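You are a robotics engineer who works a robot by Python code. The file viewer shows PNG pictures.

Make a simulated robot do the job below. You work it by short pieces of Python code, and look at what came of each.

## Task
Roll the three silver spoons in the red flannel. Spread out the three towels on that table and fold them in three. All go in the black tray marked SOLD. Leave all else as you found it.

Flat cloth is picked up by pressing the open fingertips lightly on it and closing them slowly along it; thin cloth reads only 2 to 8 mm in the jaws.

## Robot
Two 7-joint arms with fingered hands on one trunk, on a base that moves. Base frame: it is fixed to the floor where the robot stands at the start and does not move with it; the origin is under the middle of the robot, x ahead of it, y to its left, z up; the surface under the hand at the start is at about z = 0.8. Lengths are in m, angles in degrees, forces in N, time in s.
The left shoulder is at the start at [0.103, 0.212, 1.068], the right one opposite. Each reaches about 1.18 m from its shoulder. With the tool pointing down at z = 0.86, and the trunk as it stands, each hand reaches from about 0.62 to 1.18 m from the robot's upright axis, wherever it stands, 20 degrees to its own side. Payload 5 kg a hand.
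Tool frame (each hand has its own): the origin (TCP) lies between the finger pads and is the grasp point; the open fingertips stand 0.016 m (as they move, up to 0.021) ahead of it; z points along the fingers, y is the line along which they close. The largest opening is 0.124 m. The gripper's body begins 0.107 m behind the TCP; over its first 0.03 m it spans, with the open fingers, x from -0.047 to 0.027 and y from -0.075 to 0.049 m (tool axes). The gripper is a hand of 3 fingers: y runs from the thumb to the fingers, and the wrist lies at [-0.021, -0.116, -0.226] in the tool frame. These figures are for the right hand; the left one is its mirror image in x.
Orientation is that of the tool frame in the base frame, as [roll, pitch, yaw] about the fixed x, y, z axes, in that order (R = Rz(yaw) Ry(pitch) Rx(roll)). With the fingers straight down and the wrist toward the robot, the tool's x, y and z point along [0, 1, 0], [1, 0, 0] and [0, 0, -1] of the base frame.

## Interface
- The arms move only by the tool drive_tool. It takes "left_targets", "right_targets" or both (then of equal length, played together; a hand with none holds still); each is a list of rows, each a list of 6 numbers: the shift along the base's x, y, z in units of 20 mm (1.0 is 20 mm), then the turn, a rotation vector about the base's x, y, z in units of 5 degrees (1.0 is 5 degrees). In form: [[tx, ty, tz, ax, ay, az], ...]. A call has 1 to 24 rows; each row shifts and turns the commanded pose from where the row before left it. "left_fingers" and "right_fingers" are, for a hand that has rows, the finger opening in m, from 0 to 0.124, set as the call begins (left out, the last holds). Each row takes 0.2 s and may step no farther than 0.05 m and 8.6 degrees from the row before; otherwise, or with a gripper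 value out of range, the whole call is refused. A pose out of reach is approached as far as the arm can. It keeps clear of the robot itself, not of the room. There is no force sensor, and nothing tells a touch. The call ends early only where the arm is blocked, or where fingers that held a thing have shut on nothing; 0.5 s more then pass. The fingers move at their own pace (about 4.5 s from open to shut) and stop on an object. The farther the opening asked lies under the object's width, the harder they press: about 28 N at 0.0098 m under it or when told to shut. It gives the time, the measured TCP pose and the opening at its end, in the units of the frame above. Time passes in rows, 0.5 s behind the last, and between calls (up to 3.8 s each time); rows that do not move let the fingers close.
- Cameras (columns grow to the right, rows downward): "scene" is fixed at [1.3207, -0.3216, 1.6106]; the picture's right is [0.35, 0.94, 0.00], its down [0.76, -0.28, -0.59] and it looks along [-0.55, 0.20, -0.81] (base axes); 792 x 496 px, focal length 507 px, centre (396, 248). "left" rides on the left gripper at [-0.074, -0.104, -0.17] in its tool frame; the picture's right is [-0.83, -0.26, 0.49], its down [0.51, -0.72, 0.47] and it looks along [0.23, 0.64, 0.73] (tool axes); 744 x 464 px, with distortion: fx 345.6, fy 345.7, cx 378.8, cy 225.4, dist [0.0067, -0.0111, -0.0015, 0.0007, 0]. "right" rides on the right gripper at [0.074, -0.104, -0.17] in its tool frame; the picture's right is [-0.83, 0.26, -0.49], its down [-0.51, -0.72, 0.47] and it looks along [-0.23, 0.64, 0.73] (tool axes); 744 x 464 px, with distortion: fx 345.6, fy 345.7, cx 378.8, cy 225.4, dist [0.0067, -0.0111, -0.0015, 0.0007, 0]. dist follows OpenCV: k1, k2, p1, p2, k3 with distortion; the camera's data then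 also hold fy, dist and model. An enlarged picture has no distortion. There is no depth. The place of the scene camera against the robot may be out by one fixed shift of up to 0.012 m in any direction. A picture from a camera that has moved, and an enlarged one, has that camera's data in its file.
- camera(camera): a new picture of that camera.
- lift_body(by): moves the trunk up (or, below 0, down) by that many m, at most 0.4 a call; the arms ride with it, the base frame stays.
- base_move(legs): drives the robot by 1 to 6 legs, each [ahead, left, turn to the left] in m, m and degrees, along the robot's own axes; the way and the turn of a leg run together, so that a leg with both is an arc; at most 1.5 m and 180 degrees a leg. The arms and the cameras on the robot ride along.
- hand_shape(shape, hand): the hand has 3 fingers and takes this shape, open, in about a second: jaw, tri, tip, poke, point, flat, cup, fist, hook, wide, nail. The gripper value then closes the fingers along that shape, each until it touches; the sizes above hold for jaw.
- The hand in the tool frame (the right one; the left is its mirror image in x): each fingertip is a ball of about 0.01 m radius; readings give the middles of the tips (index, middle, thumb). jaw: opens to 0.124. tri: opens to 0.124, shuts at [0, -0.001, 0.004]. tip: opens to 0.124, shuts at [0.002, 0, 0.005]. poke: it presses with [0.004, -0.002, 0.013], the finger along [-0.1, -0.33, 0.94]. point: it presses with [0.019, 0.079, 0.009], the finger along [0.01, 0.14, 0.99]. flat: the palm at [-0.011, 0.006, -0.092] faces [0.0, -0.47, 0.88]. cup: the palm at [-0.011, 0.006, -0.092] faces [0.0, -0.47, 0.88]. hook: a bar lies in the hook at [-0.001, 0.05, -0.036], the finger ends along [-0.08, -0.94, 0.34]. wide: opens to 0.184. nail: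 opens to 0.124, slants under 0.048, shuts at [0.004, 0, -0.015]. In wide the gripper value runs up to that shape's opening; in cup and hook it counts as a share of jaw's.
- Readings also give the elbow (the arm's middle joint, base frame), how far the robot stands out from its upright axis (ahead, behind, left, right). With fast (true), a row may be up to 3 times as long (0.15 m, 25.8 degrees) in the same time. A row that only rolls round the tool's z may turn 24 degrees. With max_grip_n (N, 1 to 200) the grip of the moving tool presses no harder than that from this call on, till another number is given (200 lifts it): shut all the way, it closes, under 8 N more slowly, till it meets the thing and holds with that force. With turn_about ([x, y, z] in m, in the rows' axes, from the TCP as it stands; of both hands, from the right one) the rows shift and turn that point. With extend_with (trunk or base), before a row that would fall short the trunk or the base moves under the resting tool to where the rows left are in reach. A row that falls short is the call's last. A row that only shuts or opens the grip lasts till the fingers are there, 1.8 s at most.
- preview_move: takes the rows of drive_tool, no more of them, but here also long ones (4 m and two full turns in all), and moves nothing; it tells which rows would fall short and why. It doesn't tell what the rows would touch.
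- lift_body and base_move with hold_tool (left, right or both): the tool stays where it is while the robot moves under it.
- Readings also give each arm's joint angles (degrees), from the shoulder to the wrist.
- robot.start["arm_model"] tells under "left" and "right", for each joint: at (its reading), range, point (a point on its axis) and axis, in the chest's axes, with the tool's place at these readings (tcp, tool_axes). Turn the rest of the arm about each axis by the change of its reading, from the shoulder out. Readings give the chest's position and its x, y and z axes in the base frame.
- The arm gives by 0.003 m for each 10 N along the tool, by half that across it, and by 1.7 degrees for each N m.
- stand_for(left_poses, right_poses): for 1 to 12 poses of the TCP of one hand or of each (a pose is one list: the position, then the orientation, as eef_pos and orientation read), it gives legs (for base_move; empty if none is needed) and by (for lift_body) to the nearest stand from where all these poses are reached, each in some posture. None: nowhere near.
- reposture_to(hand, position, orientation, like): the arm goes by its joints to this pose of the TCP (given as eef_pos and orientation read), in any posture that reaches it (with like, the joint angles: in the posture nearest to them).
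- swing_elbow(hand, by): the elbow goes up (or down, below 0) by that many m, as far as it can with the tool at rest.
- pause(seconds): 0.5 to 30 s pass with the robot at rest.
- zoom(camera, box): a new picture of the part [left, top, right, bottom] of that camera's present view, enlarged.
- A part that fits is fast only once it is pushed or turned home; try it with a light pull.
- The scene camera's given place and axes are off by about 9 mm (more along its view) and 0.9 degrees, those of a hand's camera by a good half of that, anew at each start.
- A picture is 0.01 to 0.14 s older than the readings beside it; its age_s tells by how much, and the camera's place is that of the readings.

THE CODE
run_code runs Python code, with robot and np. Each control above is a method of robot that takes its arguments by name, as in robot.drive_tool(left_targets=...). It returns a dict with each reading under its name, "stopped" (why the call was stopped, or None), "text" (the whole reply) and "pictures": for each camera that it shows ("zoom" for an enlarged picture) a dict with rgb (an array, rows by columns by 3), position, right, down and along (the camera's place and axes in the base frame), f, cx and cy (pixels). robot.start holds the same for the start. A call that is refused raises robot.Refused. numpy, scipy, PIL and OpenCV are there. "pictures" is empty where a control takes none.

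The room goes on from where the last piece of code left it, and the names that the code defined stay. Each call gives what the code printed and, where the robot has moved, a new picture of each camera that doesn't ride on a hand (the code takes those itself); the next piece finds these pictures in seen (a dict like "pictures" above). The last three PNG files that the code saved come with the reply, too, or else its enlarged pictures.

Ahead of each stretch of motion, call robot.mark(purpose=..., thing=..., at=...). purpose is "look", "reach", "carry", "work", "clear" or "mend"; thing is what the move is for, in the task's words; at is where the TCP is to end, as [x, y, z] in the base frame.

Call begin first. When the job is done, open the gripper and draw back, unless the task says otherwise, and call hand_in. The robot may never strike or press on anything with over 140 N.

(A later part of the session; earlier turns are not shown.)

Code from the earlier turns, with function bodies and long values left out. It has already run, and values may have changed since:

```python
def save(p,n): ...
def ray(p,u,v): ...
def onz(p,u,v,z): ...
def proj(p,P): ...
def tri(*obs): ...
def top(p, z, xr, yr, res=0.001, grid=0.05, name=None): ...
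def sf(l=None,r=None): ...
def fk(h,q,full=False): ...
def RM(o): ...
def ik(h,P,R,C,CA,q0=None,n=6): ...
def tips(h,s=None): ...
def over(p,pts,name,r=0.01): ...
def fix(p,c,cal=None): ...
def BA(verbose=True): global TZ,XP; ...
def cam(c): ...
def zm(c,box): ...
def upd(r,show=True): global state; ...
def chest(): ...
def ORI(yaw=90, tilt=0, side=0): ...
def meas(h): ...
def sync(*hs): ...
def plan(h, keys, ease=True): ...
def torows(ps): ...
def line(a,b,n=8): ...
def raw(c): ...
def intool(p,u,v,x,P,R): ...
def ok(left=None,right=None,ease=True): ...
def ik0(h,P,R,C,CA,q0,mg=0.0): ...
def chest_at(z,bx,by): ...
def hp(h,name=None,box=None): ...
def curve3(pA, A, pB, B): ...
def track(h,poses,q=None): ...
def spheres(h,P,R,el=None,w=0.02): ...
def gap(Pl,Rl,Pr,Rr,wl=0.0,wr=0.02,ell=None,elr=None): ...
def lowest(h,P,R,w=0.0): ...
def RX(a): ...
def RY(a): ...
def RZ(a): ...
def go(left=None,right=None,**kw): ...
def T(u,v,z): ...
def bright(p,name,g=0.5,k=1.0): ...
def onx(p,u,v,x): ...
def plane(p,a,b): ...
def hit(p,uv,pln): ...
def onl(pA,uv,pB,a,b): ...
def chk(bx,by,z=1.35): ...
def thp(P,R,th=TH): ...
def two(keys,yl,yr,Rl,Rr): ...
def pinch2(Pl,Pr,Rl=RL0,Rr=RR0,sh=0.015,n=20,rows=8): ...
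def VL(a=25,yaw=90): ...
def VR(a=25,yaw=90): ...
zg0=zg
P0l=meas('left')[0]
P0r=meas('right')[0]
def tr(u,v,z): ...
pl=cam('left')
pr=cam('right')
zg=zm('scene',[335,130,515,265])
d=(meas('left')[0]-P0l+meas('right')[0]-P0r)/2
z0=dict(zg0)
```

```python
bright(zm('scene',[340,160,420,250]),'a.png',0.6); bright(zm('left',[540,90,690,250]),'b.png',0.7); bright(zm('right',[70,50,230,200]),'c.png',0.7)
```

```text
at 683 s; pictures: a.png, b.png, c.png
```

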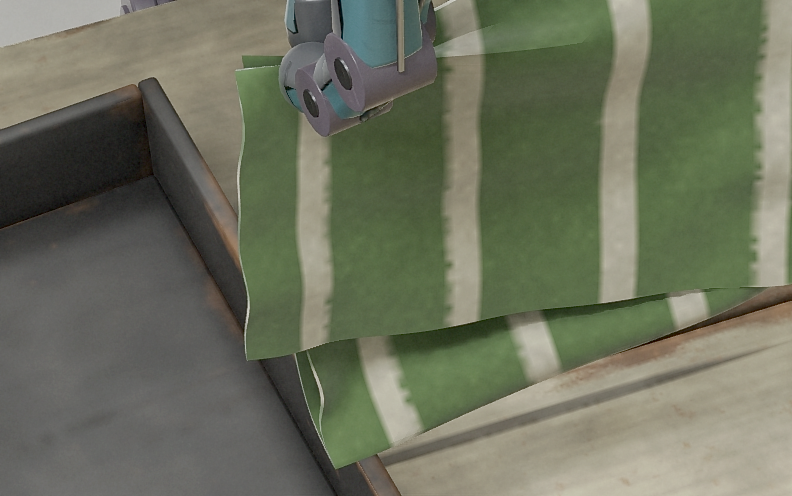

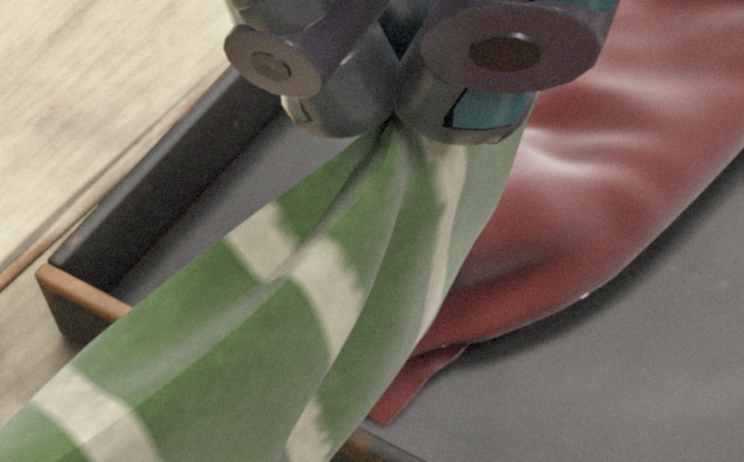

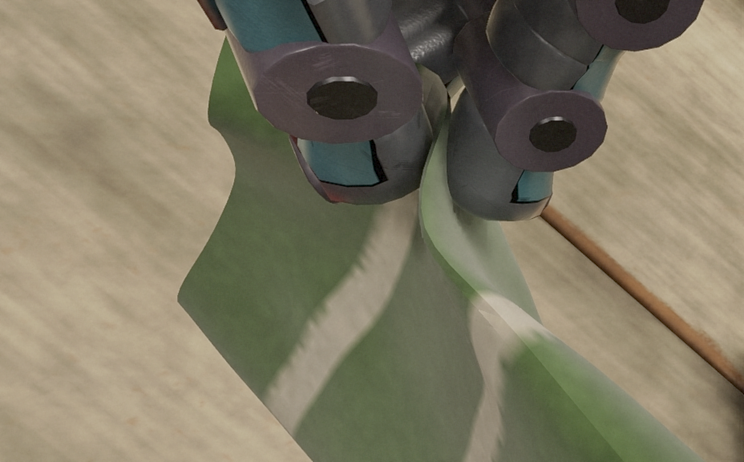

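```python
robot.mark(purpose='mend',thing='green towel: take it by its corners again',at=[0.80,0.20,1.20])
Lk=[(8,[0.795,0.15,1.14],ORI(70,0)),(14,[0.80,0.20,1.20],ORI(60,0))]
Rk=[(8,[0.787,-0.005,1.075],RX(15)@ORI(108,0)),(14,[0.79,0.075,1.09],RX(35)@ORI(110,0))]
a=plan('left',Lk);b=plan('right',Rk)
print([round(float(np.linalg.norm(p[0]-q[0])),3) for p,q in zip(a,b)]); print([float(gap(p[0],p[1],q[0],q[1],0,0)) for p,q in zip(a,b)])
go(left=Lk,right=Rk)
robot.mark(purpose='mend',thing='green towel: let the right end go',at=[0.78,0.0,1.05])
go(right=[(3,[0.79,0.073,1.088],None),(9,[0.78,0.0,1.06],RX(40)@ORI(110,0))],rf=0.04)
```

```text
[0.172, 0.171, 0.17, 0.17, 0.17, 0.169, 0.169, 0.169, 0.168, 0.167, 0.166, 0.166, 0.166, 0.166, 0.167]
[0.034, 0.038, 0.044, 0.051, 0.06, 0.069, 0.079, 0.089, 0.098, 0.101, 0.102, 0.104, 0.106, 0.107, 0.107]
t 686.7 stopped None
  left [0.7989, 0.1997, 1.2006] [-179.9, -0.1, 60.0] w 0.0 q [89, 61, -61, 121, 74, -75, 28] el [0.46, 0.62, 1.29]
  right [0.7885, 0.0748, 1.0912] [166.3, -32.6, 113.8] w 0.0 q [45, 22, -31, 122, 40, -73, 44] el [0.45, -0.37, 0.97]
   err left [-1.1 -0.3  0.6] [0.1 0.  0. ] tips [[0.7974, 0.1889, 1.196], [0.8074, 0.2138, 1.1969], [0.7871, 0.207, 1.1951]]
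   err right [-1.5 -0.2  1.2] [ 0.1 -0.2 -0.3] tips [[0.7919, 0.0819, 1.0907], [0.7969, 0.0649, 1.0809], [0.7765, 0.0729, 1.0847]]
t 689.9 stopped None
  left [0.7987, 0.1997, 1.2007] [179.9, -0.2, 60.1] w 0.0 q [89, 61, -61, 121, 74, -74, 28] el [0.46, 0.62, 1.29]
  right [0.7782, -0.0007, 1.0617] [163.8, -37.0, 115.3] w 0.0381 q [36, 30, -24, 124, 50, -64, 38] el [0.38, -0.43, 0.96]
   err right [-1.8 -0.7  1.7] [-0.1 -0.2 -0.2] tips [[0.8041, 0.0167, 1.0695], [0.8111, -0.0001, 1.0552], [0.7493, -0.0067, 1.0524]]
at 690 s; pictures: scene
```

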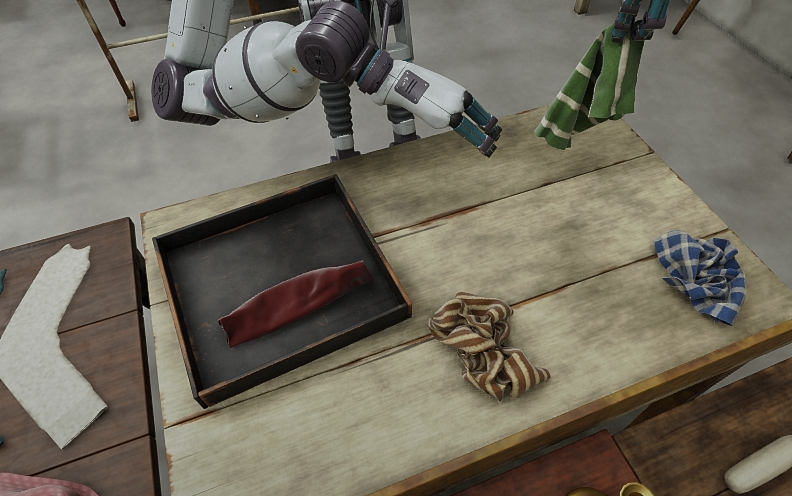

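```python
pl=cam('left');pr=cam('right'); zg=zm('scene',[480,40,720,260]); bright(zg,'a.png',0.7); save(pl,'b.png'); bright(pr,'c.png',0.7)
```

```text
at 691 s; pictures: a.png, b.png, c.png
```

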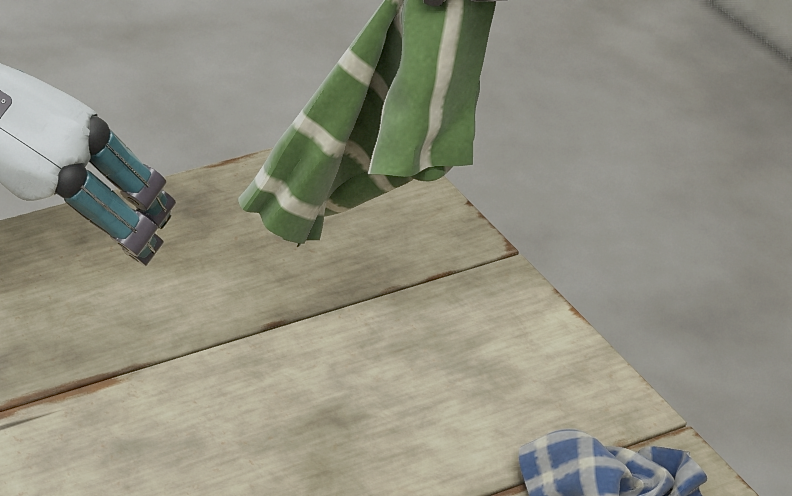

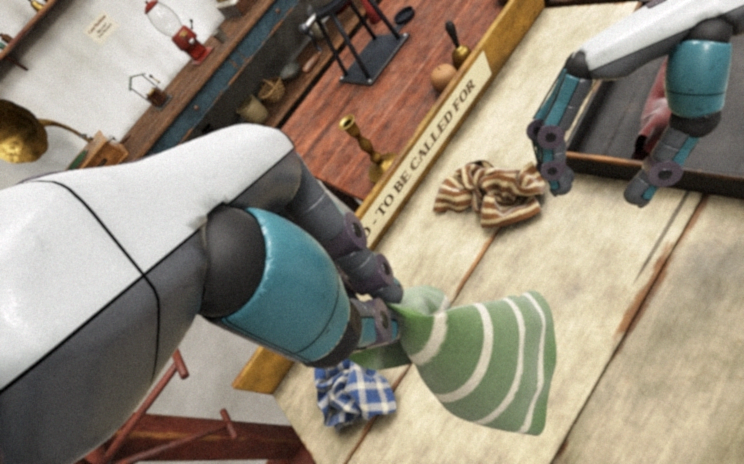

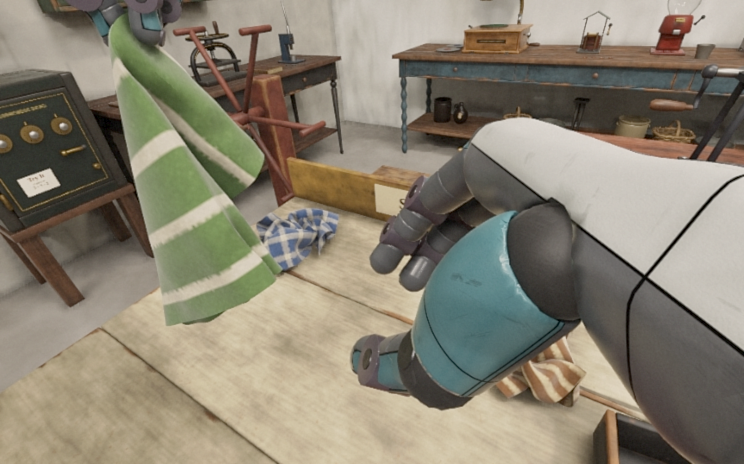

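```python
zg=zm('scene',[525,15,655,160]); bright(zg,'a.png',0.7); zr=zm('right',[130,130,310,340]); bright(zr,'b.png',0.7); zl=zm('left',[340,265,580,445]); bright(zl,'c.png',0.8)
```

```text
at 694 s; pictures: a.png, b.png, c.png
```

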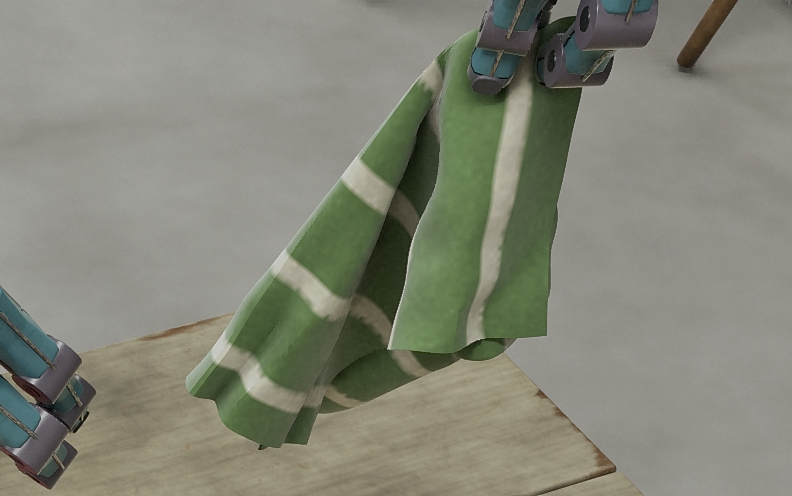

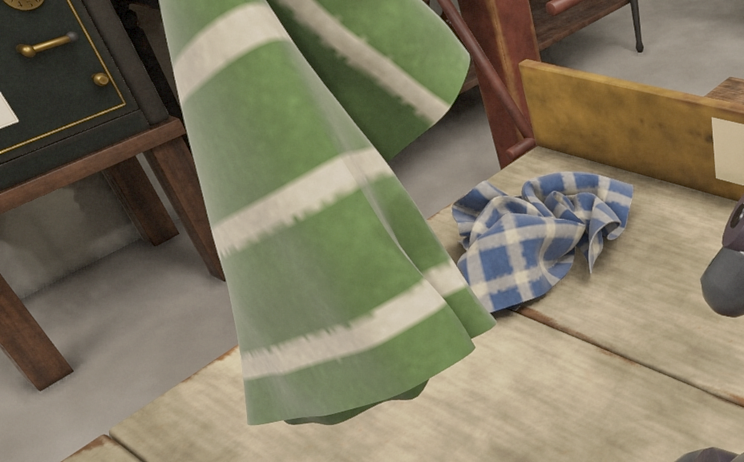

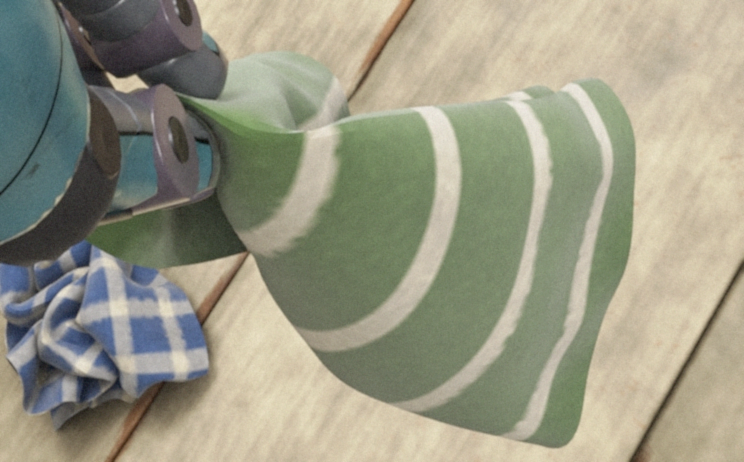

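```python
Lk=[(8,[0.795,0.20,1.185],ORI(-5,0)),(17,[0.79,0.19,1.16],ORI(-68,0))]
Rk=[(17,[0.775,-0.01,1.04],RZ(15)@RX(62)@ORI(90,0))]
track('left',[(k[1],k[2]) for k in Lk]); track('right',[(k[1],k[2]) for k in Rk]); print(ok(Lk,Rk))
Rtest=RZ(20)@RX(70)@ORI(90,0); track('right',[([0.77,0.15,1.06],Rtest)]); print(gap(Lk[-1][1],Lk[-1][2],[0.77,0.15,1.06],Rtest,0,0.04))
```

```text
left [0.795 0.2   1.185] 0.0 [ 87  54 -59 102 111 -84 -47] [0.5  0.58 1.27]
left [0.79 0.19 1.16] 0.0 [  95   41  -72   89  120 -113 -100] [0.58 0.5  1.3 ]
right [ 0.775 -0.01   1.04 ] 0.0 [ 31  26 -16 114  73 -62  36] [ 0.35 -0.41  0.94]
True
right [0.77 0.15 1.06] 0.0 [ 37  15 -28 109  68 -57  41] [ 0.4  -0.32  0.93]
0.064
at 694 s; pictures: scene
```

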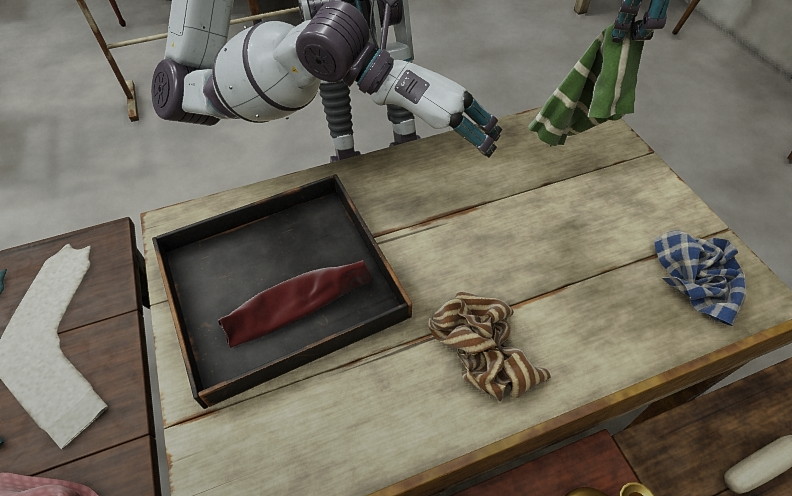

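```python
robot.mark(purpose='mend',thing='green towel: present its corner to the right hand',at=[0.79,0.19,1.16])
Lk=[(8,[0.795,0.20,1.185],ORI(-3,0)),(17,[0.79,0.19,1.16],RY(-10)@ORI(-62,0))]
Rk=[(17,[0.775,-0.02,1.04],RZ(15)@RX(62)@ORI(90,0))]
go(left=Lk,right=Rk)
```

```text
t 697.9 stopped None
  left [0.7885, 0.1904, 1.1605] [-171.5, -4.9, -62.4] w 0.0 q [93, 45, -67, 98, 114, -105, -96] el [0.56, 0.53, 1.29]
  right [0.7731, -0.0203, 1.0408] [-179.5, -61.8, 104.3] w 0.0381 q [31, 29, -17, 114, 74, -61, 37] el [0.35, -0.43, 0.95]
   err left [-1.5  0.4  0.5] [-0.4  0.2 -0.1] tips [[0.7811, 0.1974, 1.1545], [0.7965, 0.1757, 1.1582], [0.8002, 0.1968, 1.158]]
   err right [-1.9 -0.3  0.8] [-0.3  0.2 -0.3] tips [[0.8005, -0.0042, 1.0456], [0.8022, -0.0148, 1.0251], [0.7426, -0.0255, 1.0394]]
at 698 s; pictures: scene
```

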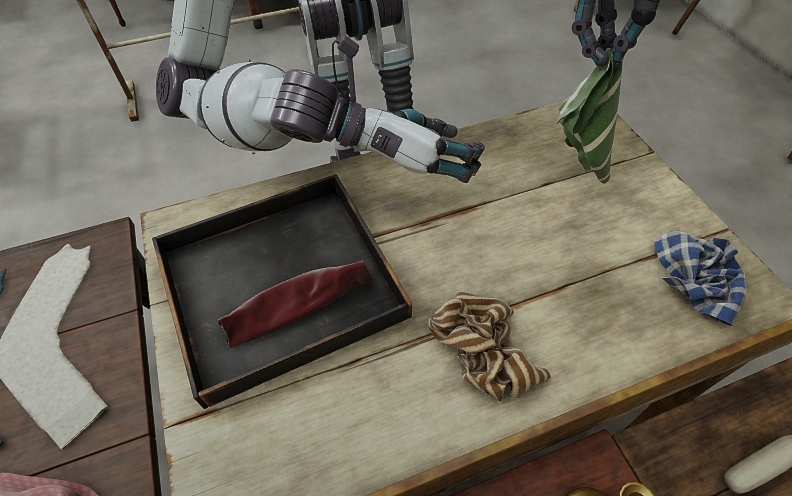

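```python
pl=cam('left');pr=cam('right'); zg=zm('scene',[500,30,700,220]); bright(zg,'a.png',0.7); save(pl,'b.png'); bright(pr,'c.png',0.7)
```

```text
at 699 s; pictures: a.png, b.png, c.png
```

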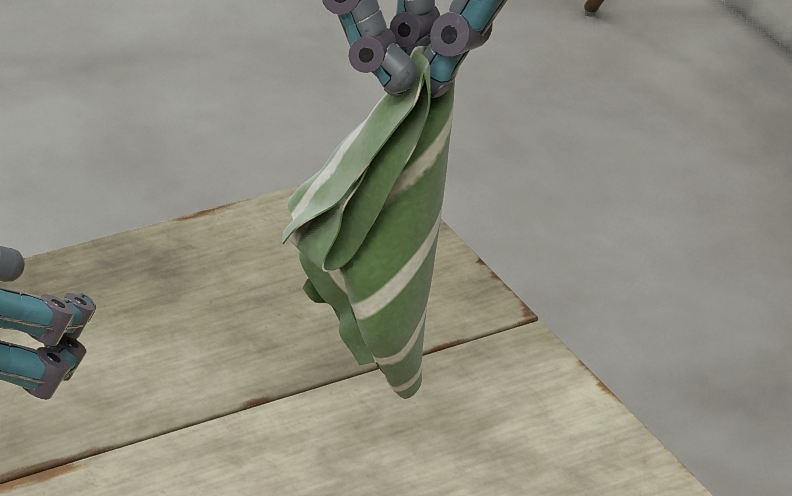

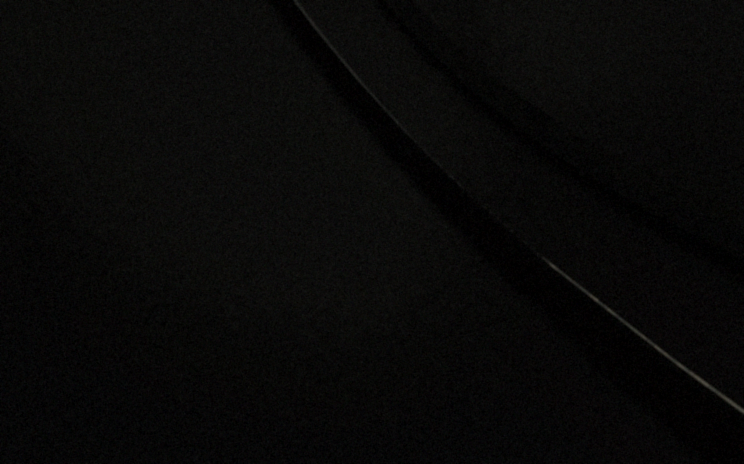

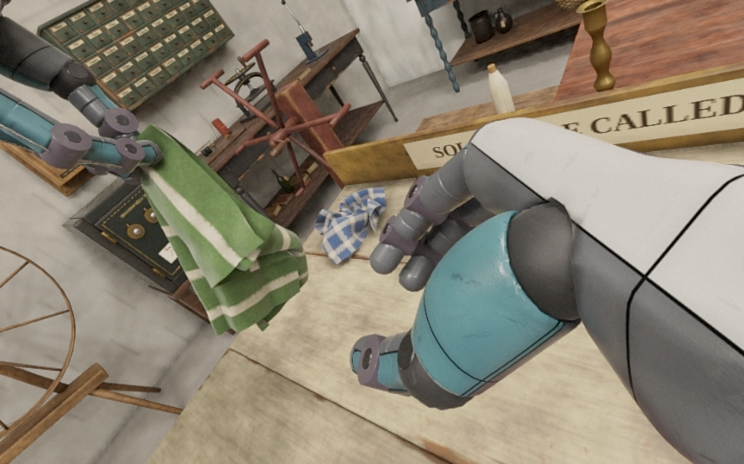

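```python
zg=zm('scene',[545,55,625,145]); zr=zm('right',[190,175,320,300]); bright(zg,'a.png',0.7); bright(zr,'b.png',0.7)
```

```text
at 699 s; pictures: a.png, b.png
```

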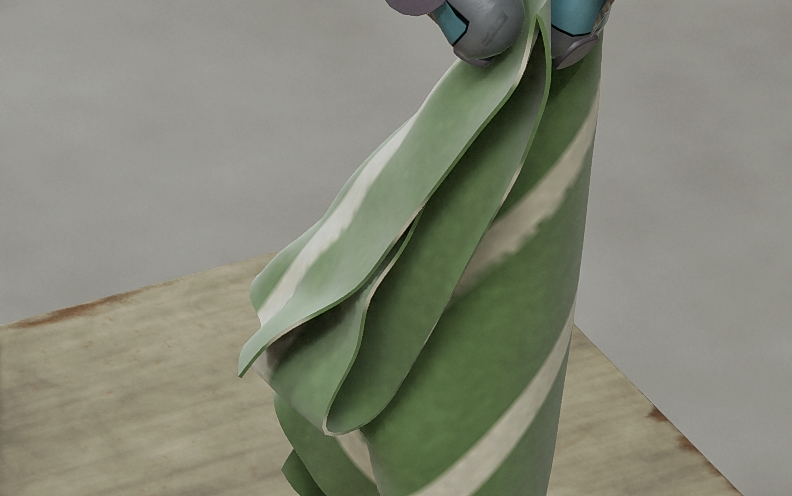

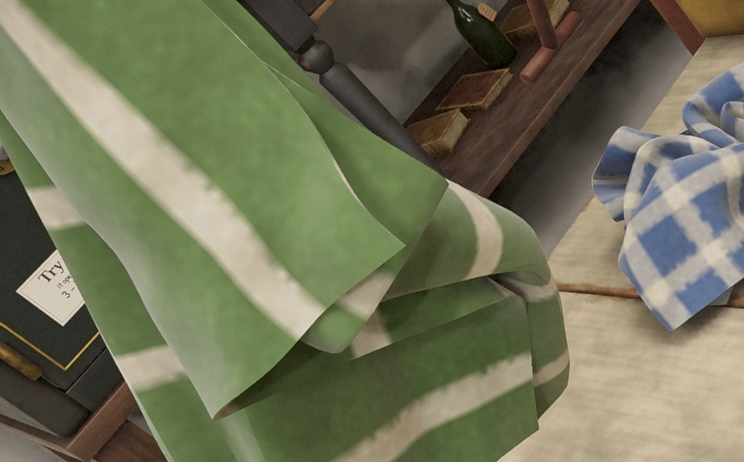

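```python
C=tri((zg,241,376),(zr,405,245)); S=tri((zg,262,322),(zr,312,326)); F=tri((zg,252,295),(zr,215,417)); A_=tri((zg,327,432),(zr,448,180)); E=tri((zg,420,208),(zr,265,65))
print(C,S,F,A_,E,sep='\n')
for uv in ((360,205),(330,150)): print(uv, onl(zr,uv,zg,(270,343),(420,208)))
print(proj(zg,C[0]+[0,0,0.02]),tips('left'))
```

```text
(array([0.7968, 0.1339, 1.0544]), [0.0001, 0.0001])
(array([0.7729, 0.1565, 1.0495]), [0.0002, 0.0002])
(array([0.747 , 0.1721, 1.042 ]), [0.0052, 0.0052])
(array([0.8221, 0.1489, 1.0497]), [0.0002, 0.0002])
(array([0.8109, 0.1645, 1.1062]), [0.0072, 0.0072])
(360, 205) [0.7983 0.1404 1.0672]
(330, 150) [0.8039 0.1432 1.0807]
[258.24635702 320.93206168] [[0.78105086 0.19736405 1.15450064]
 [0.79648473 0.17566664 1.15821921]
 [0.8001617  0.19682165 1.15800657]]
at 699 s; pictures: none, as the robot has not moved
```

```python
Rg=RZ(38)@RX(92)@ORI(90,-8); print(Rg.round(2))
Pp=np.array([0.7885,0.151,1.065]); Pg=Pp-0.004*Rg[:,2]-0.008*Rg[:,1]
track('right',[(Pg-0.05*Rg[:,2],Rg),(Pg,Rg)]); print(gap(*meas('left'),Pg,Rg,0,0.025))
robot.mark(purpose='mend',thing='green towel corner',at=Pg.round(3).tolist())
go(right=[(10,Pg-0.05*Rg[:,2],Rg)],rf=0.025)
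pr=cam('right'); zg=zm('scene',[500,50,640,170]); bright(zg,'a.png',0.7); bright(pr,'b.png',0.7)
```

```text
[[ 0.02  0.87 -0.5 ]
 [-0.03  0.5   0.87]
 [ 1.   -0.    0.03]]
right [0.809 0.1   1.063] 0.0 [ 38  11 -20  91 100 -64  22] [ 0.41 -0.29  0.92]
right [0.784 0.144 1.065] 0.0 [ 36   9 -22  95  97 -60  24] [ 0.4  -0.27  0.91]
0.061
t 701.2 stopped None
  left [0.7885, 0.1901, 1.1606] [-171.5, -4.9, -62.4] w 0.0 q [93, 45, -67, 98, 114, -105, -96] el [0.56, 0.53, 1.29]
  right [0.8065, 0.1002, 1.0642] [-5.5, -88.0, -54.4] w 0.0251 q [38, 12, -20, 92, 101, -63, 22] el [0.42, -0.3, 0.93]
   err right [-2.1 -0.1  1. ] [ 0.1 -0.1  0.1] tips [[0.8231, 0.1147, 1.0737], [0.8226, 0.1164, 1.0495], [0.7855, 0.0917, 1.065]]
at 701 s; pictures: scene, a.png, b.png
```

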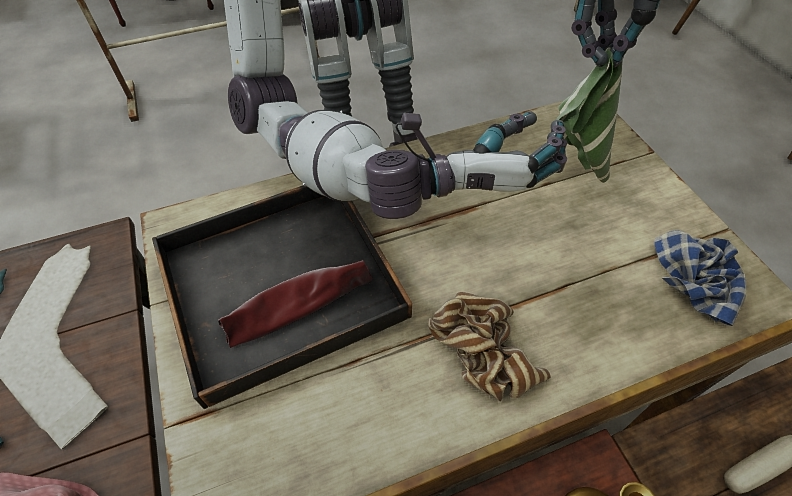

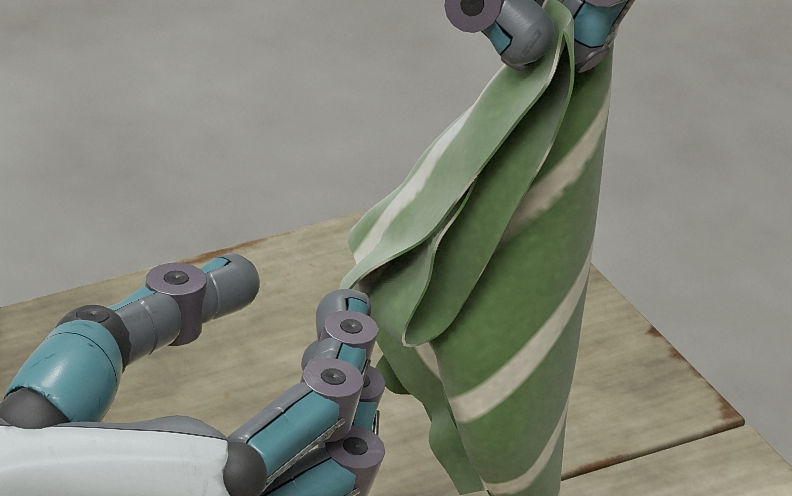

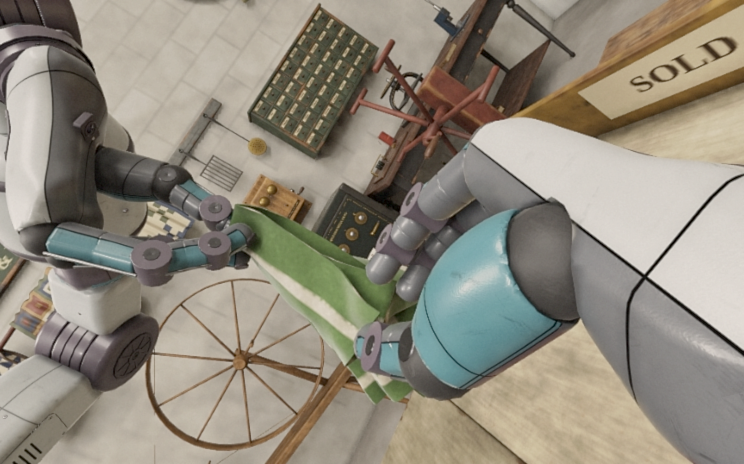

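```python
Pg2=Pg+0.006*Rg[:,1]+[0.002,0,0.003]
go(right=[(2,Pg2-0.035*Rg[:,2]+0.002*Rg[:,1],Rg),(6,Pg2,Rg)])
go(right=[(6,Pg2+0.002*Rg[:,1],Rg)],rf=0.0,max_grip_n=20)
zg=zm('scene',[530,60,640,160]); bright(zg,'a.png',0.7); bright(zm('right',[280,200,480,420]),'b.png',0.7)
```

```text
t 702.8 stopped None
  left [0.7882, 0.1902, 1.1608] [-171.5, -4.9, -62.4] w 0.0 q [93, 45, -67, 97, 114, -105, -96] el [0.56, 0.53, 1.29]
  right [0.789, 0.1462, 1.0693] [-9.2, -88.1, -50.8] w 0.0251 q [38, 12, -26, 94, 100, -56, 24] el [0.42, -0.3, 0.93]
   err right [-1.8 -0.3  1.4] [-0.1 -0.   0. ] tips [[0.8057, 0.1607, 1.0787], [0.8051, 0.1623, 1.0546], [0.768, 0.1378, 1.0701]]
t 705.8 stopped None
  left [0.7883, 0.1903, 1.1608] [-171.5, -4.9, -62.4] w 0.0 q [93, 45, -67, 97, 114, -105, -96] el [0.56, 0.53, 1.29]
  right [0.7911, 0.1476, 1.0693] [-6.3, -88.1, -53.8] w 0.0 q [38, 12, -26, 94, 101, -56, 24] el [0.42, -0.29, 0.93]
   err right [-1.4  0.1  1.4] [-0.  -0.1 -0.1] tips [[0.7931, 0.1542, 1.0733], [0.7886, 0.15, 1.053], [0.7801, 0.1449, 1.0653]]
at 706 s; pictures: scene, a.png, b.png
```

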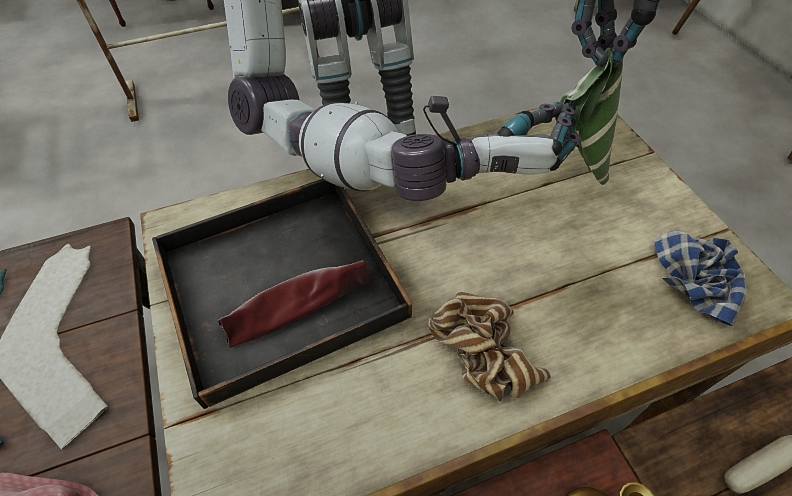

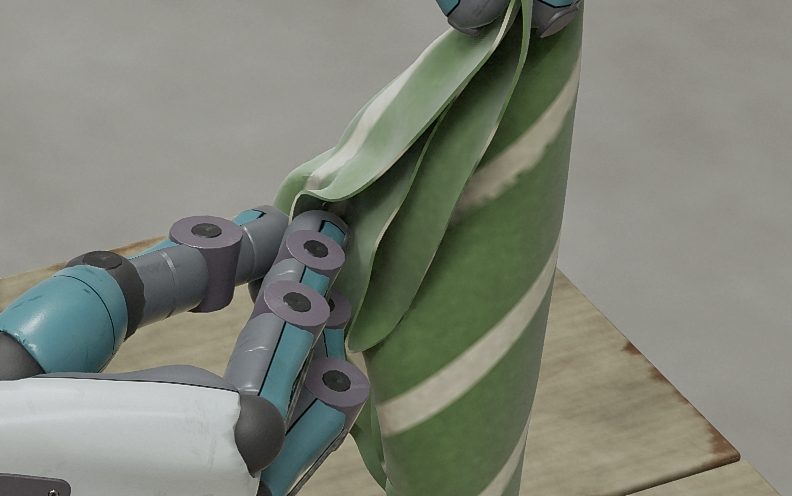

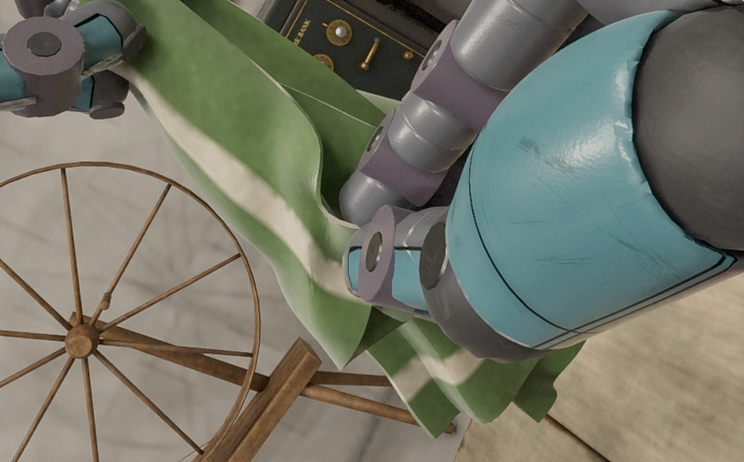

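```python
robot.mark(purpose='mend',thing='green towel: hang it from one corner',at=[0.79,0.07,1.25])
go(left=[(6,[0.79,0.215,1.11],RY(-8)@ORI(-40,0))],right=[(6,[0.79,0.125,1.10],RZ(45)@RX(75)@ORI(90,-8))])
Rh=RY(-12)@ORI(232,0)
Rls=RZ(-30)@RX(-65)@ORI(90,0)
Lk=[(3,[0.79,0.22,1.11],RY(-8)@ORI(-35,0)),(9,[0.79,0.30,1.12],ORI(0,0)),(24,[0.82,0.30,1.04],Rls)]
Rk=[(3,None,None),(9,[0.785,0.10,1.15],RZ(70)@RX(55)@ORI(90,-5)),(24,[0.78,0.07,1.24],Rh)]
track('left',[(k[1],k[2]) for k in Lk]); track('right',[(k[1],k[2]) for k in Rk[1:]]); print(ok(Lk,Rk))
```

```text
t 707.9 stopped None
  left [0.7887, 0.2152, 1.1108] [-174.9, -6.1, -40.4] w 0.0 q [88, 52, -67, 100, 113, -92, -84] el [0.52, 0.57, 1.27]
  right [0.7885, 0.1239, 1.1005] [171.4, -75.1, 135.4] w 0.0 q [47, 18, -30, 96, 96, -64, 24] el [0.48, -0.34, 0.97]
   err left [-1.3  0.2  0.8] [-0.   0.1 -0.1] tips [[0.7791, 0.2186, 1.1048], [0.8015, 0.2043, 1.1089], [0.7971, 0.2253, 1.1075]]
   err right [-1.5 -1.1  0.5] [ 0.2 -0.  -0.2] tips [[0.789, 0.1314, 1.1032], [0.7892, 0.1226, 1.0839], [0.7796, 0.1198, 1.0962]]
left [0.79 0.22 1.11] 0.0 [ 87  53 -66 100 112 -89 -80] [0.5  0.58 1.26]
left [0.79 0.3  1.12] 0.0 [ 86  65 -65 101 114 -78 -57] [0.43 0.63 1.28]
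left [0.82 0.3  1.04] 0.0 [ 67  64 -64  82 149 -62 -18] [0.4  0.63 1.21]
right [0.785 0.1   1.15 ] 0.0 [ 68  19 -41  85 107 -85   5] [ 0.59 -0.34  1.09]
right [0.78 0.07 1.24] 0.0 [  88   14  -49   93   99 -110  -65] [ 0.66 -0.3   1.23]
True
at 708 s; pictures: scene
```

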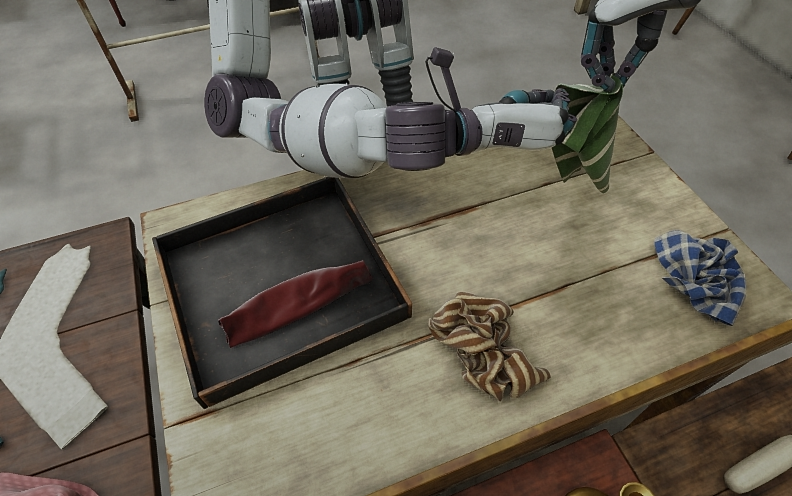

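```python
Rh=RY(-18)@ORI(222,0)
Rls=RZ(-25)@RX(-60)@ORI(90,0)
Lk=[(3,[0.79,0.22,1.11],RY(-8)@ORI(-35,0)),(9,[0.80,0.31,1.12],ORI(0,0)),(24,[0.88,0.33,1.07],Rls)]
Rk=[(3,None,None),(9,[0.80,0.10,1.15],RZ(68)@RX(55)@ORI(90,-5)),(24,[0.86,0.10,1.29],Rh)]
track('left',[(k[1],k[2]) for k in Lk]); track('right',[(k[1],k[2]) for k in Rk[1:]])
go(left=Lk,right=Rk,lf=0.035)
```

```text
left [0.79 0.22 1.11] 0.0 [ 87  53 -66 100 112 -89 -80] [0.5  0.58 1.26]
left [0.8  0.31 1.12] 0.0 [ 86  64 -65  99 114 -79 -58] [0.43 0.63 1.28]
left [0.88 0.33 1.07] 0.0 [ 71  61 -61  76 142 -63 -13] [0.43 0.62 1.22]
right [0.8  0.1  1.15] 0.0 [ 67  17 -38  83 104 -87   6] [ 0.59 -0.33  1.08]
right [0.86 0.1  1.29] 0.0 [  95   11  -49   82   92 -105  -66] [ 0.67 -0.27  1.28]
t 714.1 stopped None
  left [0.8782, 0.3299, 1.0704] [179.4, 59.9, 64.5] w 0.0352 q [72, 62, -64, 77, 144, -62, -14] el [0.42, 0.62, 1.22]
  right [0.8583, 0.0995, 1.2908] [-168.0, 13.4, -136.7] w 0.0 q [97, 13, -53, 82, 95, -102, -66] el [0.67, -0.29, 1.3]
   err left [-1.8 -0.1  0.4] [-0.  -0.3  0. ] tips [[0.8997, 0.3112, 1.075], [0.9045, 0.3221, 1.054], [0.8513, 0.3404, 1.0688]]
   err right [-1.7 -0.5  0.8] [ 0.3  0.1 -0.1] tips [[0.8539, 0.1006, 1.2842], [0.8708, 0.1108, 1.2921], [0.8662, 0.0951, 1.2903]]
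at 714 s; pictures: scene
```

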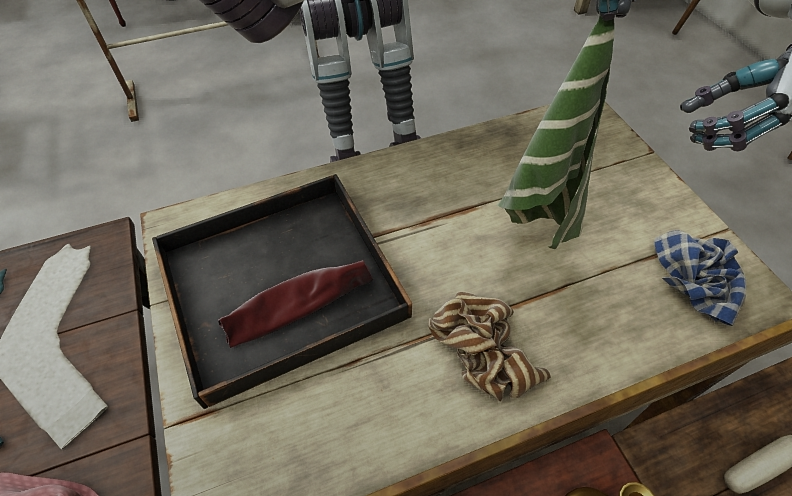

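```python
pl=cam('left');pr=cam('right'); zg=zm('scene',[480,0,792,290]); bright(zg,'a.png',0.7); save(pl,'b.png'); bright(pr,'c.png',0.7)
```

```text
at 715 s; pictures: a.png, b.png, c.png
```

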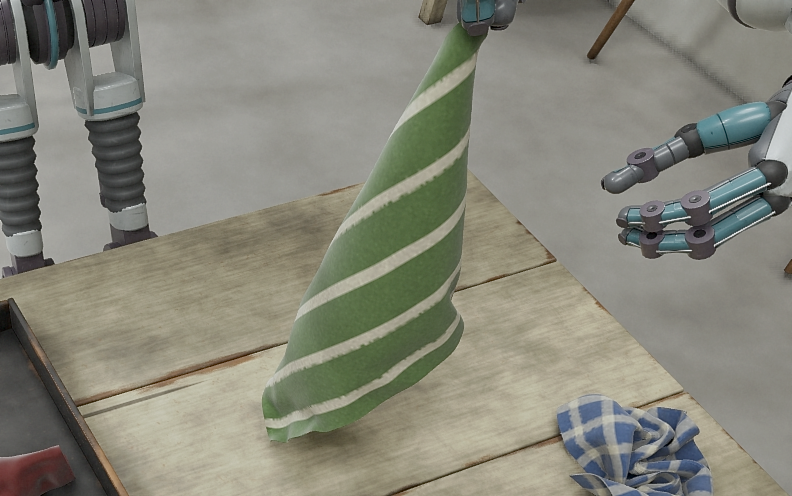

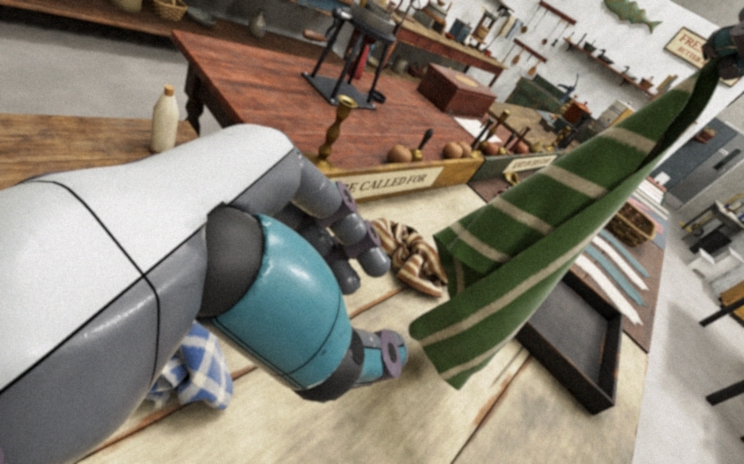

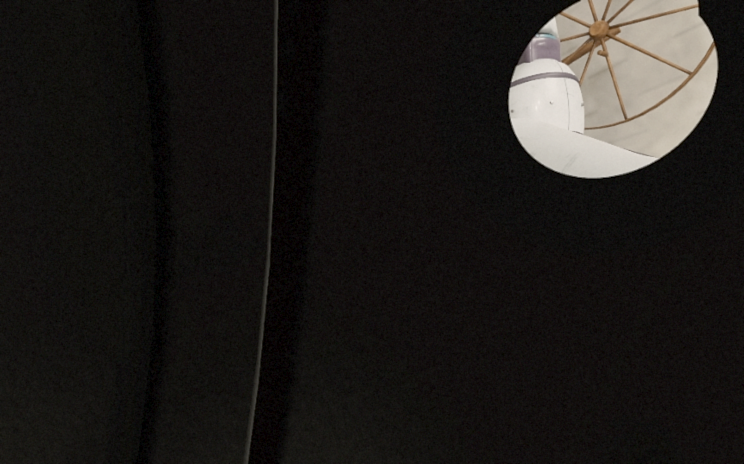

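```python
pl=cam('left'); zg=zm('scene',[480,0,792,290]); bright(zg,'a.png',0.7); save(pl,'b.png')
```

```text
at 719 s; pictures: a.png, b.png
```

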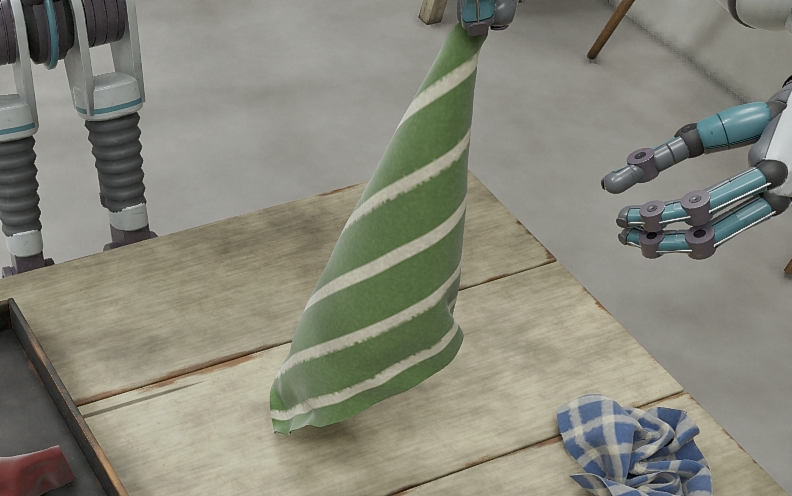

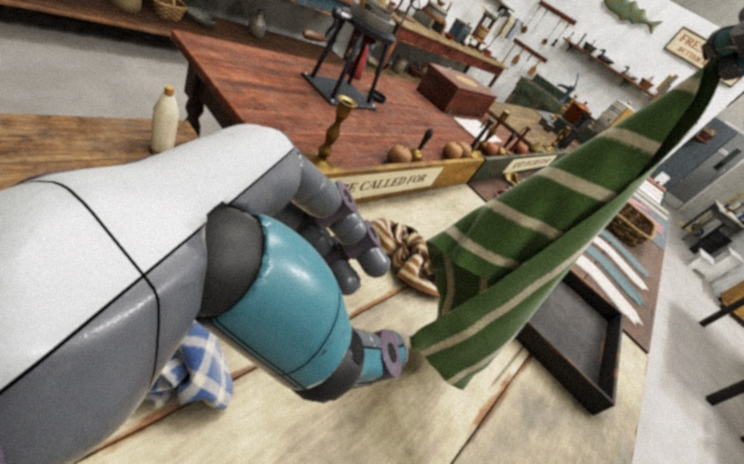

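```python
zl=zm('left',[400,150,640,400]); bright(zl,'a.png',0.55); zl2=zm('left',[540,30,744,230]); bright(zl2,'b.png',0.55); zg=zm('scene',[520,110,630,250]); bright(zg,'c.png',0.7)
```

```text
at 723 s; pictures: a.png, b.png, c.png
```

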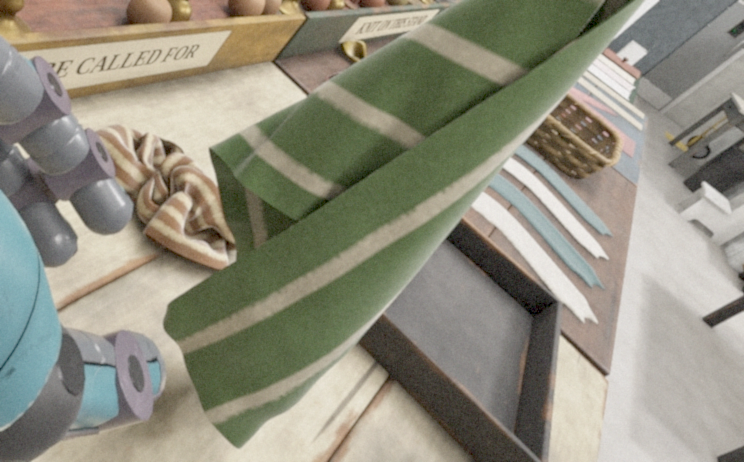

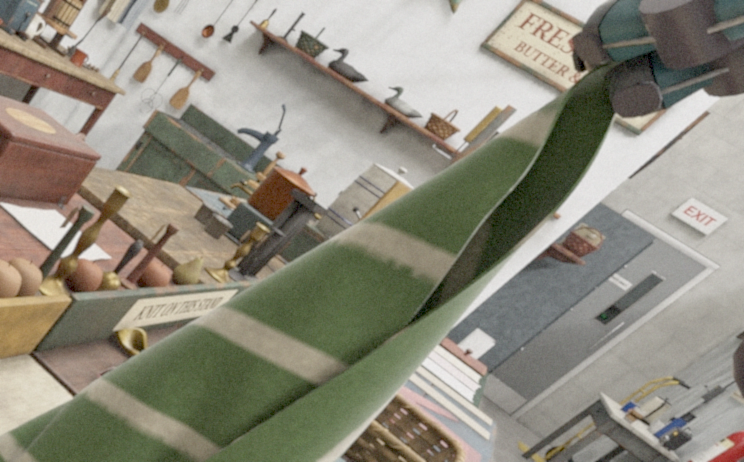

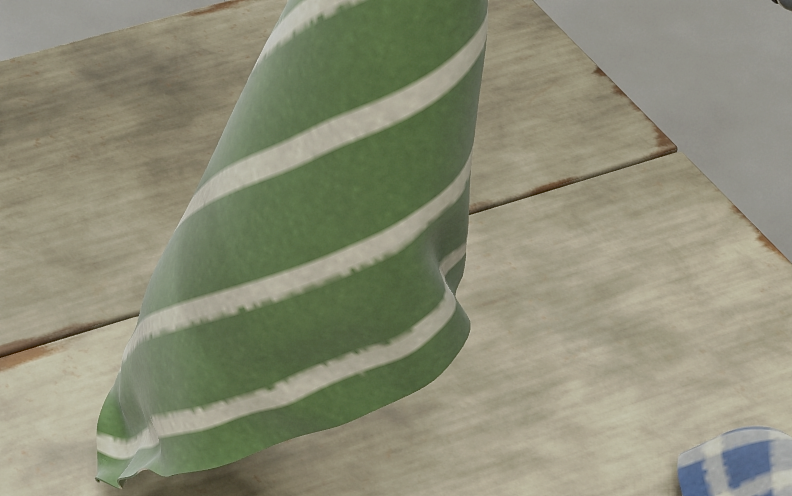

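```python
Rk=[(6,[0.79,0.0,1.275],RY(-22)@ORI(200,0)),(10,[0.785,0.0,1.21],RY(-22)@ORI(195,0)),(20,[0.85,0.16,1.13],RY(-22)@ORI(195,0))]
Lk=[(20,[0.87,0.38,1.0],Rls)]
track('left',[(k[1],k[2]) for k in Lk]); track('right',[(k[1],k[2]) for k in Rk])
robot.mark(purpose='mend',thing='green towel: unwrap it to free the second corner',at=[0.85,0.16,1.13])
go(left=Lk,right=Rk)
```

```text
left [0.87 0.38 1.  ] 0.0 [ 68  61 -64  68 146 -66 -23] [0.42 0.62 1.2 ]
right [0.79  0.    1.275] 0.0 [ 87  29 -45 109  89 -93 -44] [ 0.62 -0.42  1.24]
right [0.785 0.    1.21 ] 0.0 [ 80  32 -47 114  83 -88 -41] [ 0.59 -0.44  1.19]
right [0.85 0.16 1.13] 0.0 [ 81  15 -57  97  71 -80 -43] [ 0.64 -0.31  1.17]
t 727.0 stopped None
  left [0.8689, 0.3795, 1.0004] [-179.8, 59.9, 65.3] w 0.0352 q [67, 61, -64, 68, 146, -66, -23] el [0.42, 0.62, 1.2]
  right [0.8487, 0.1596, 1.1311] [-174.1, 21.2, -163.6] w 0.0 q [81, 16, -57, 97, 72, -80, -43] el [0.64, -0.31, 1.18]
   err left [-1.1 -0.5  0.4] [0.1 0.  0.1] tips [[0.8904, 0.3608, 1.0048], [0.8952, 0.3718, 0.9838], [0.842, 0.3899, 0.999]]
   err right [-1.3 -0.4  1.1] [0.1 0.  0.3] tips [[0.8458, 0.1634, 1.1247], [0.8646, 0.1638, 1.1343], [0.8541, 0.1524, 1.1301]]
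at 727 s; pictures: scene
```

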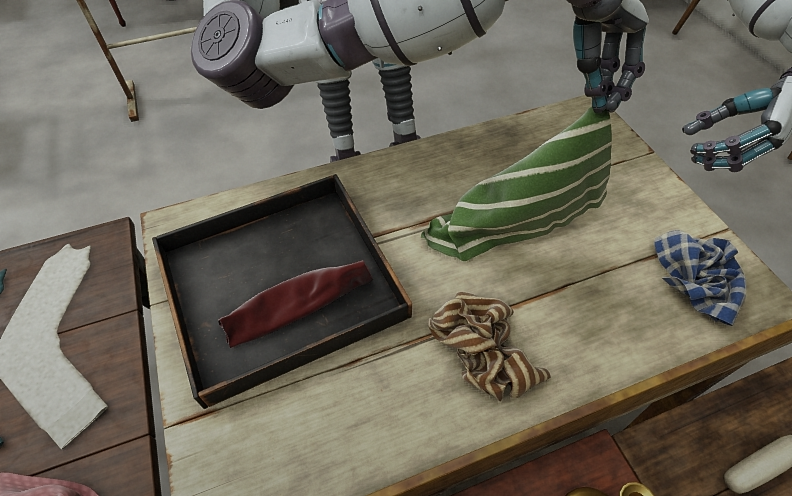

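```python
pl=cam('left');pr=cam('right'); zg=zm('scene',[440,60,740,290]); bright(zg,'a.png',0.7); bright(pl,'b.png',0.7); bright(pr,'c.png',0.7)
```

```text
at 728 s; pictures: a.png, b.png, c.png
```

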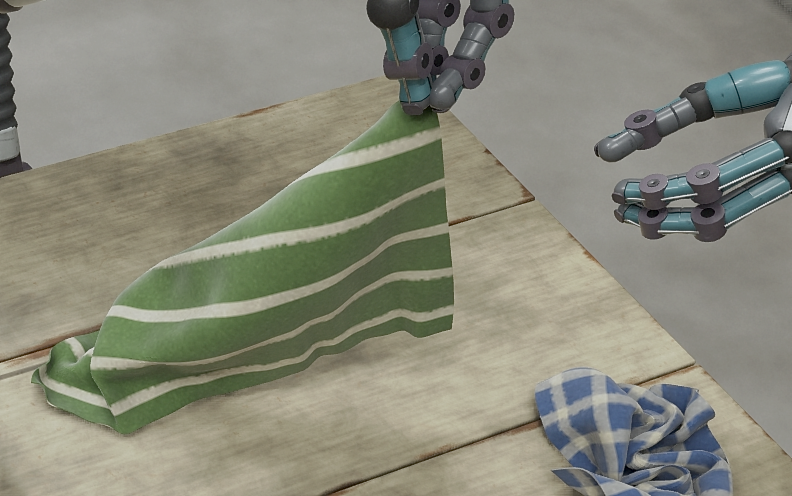

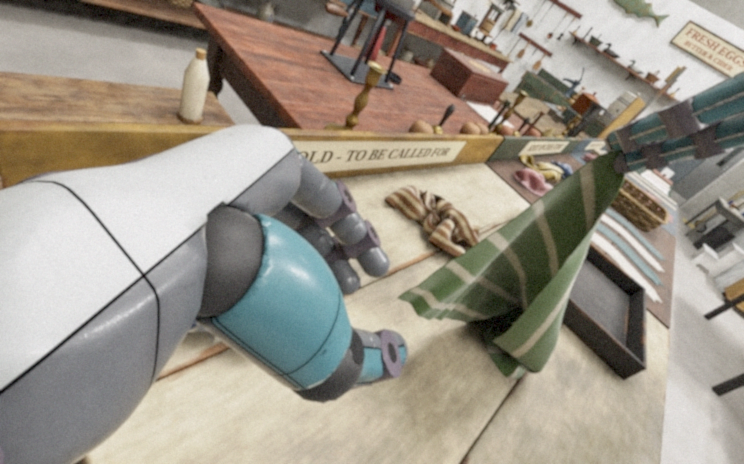

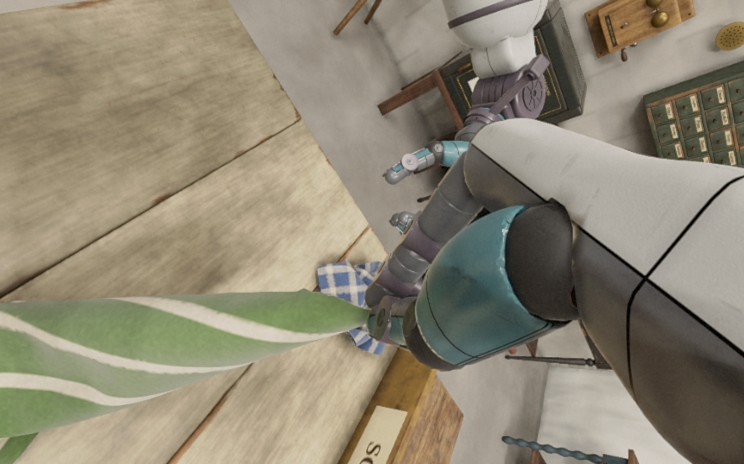

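```python
zl=zm('left',[380,230,520,340]); bright(zl,'a.png',0.6); zg=zm('scene',[555,150,635,230]); bright(zg,'b.png',0.7)
```

```text
at 729 s; pictures: a.png, b.png
```

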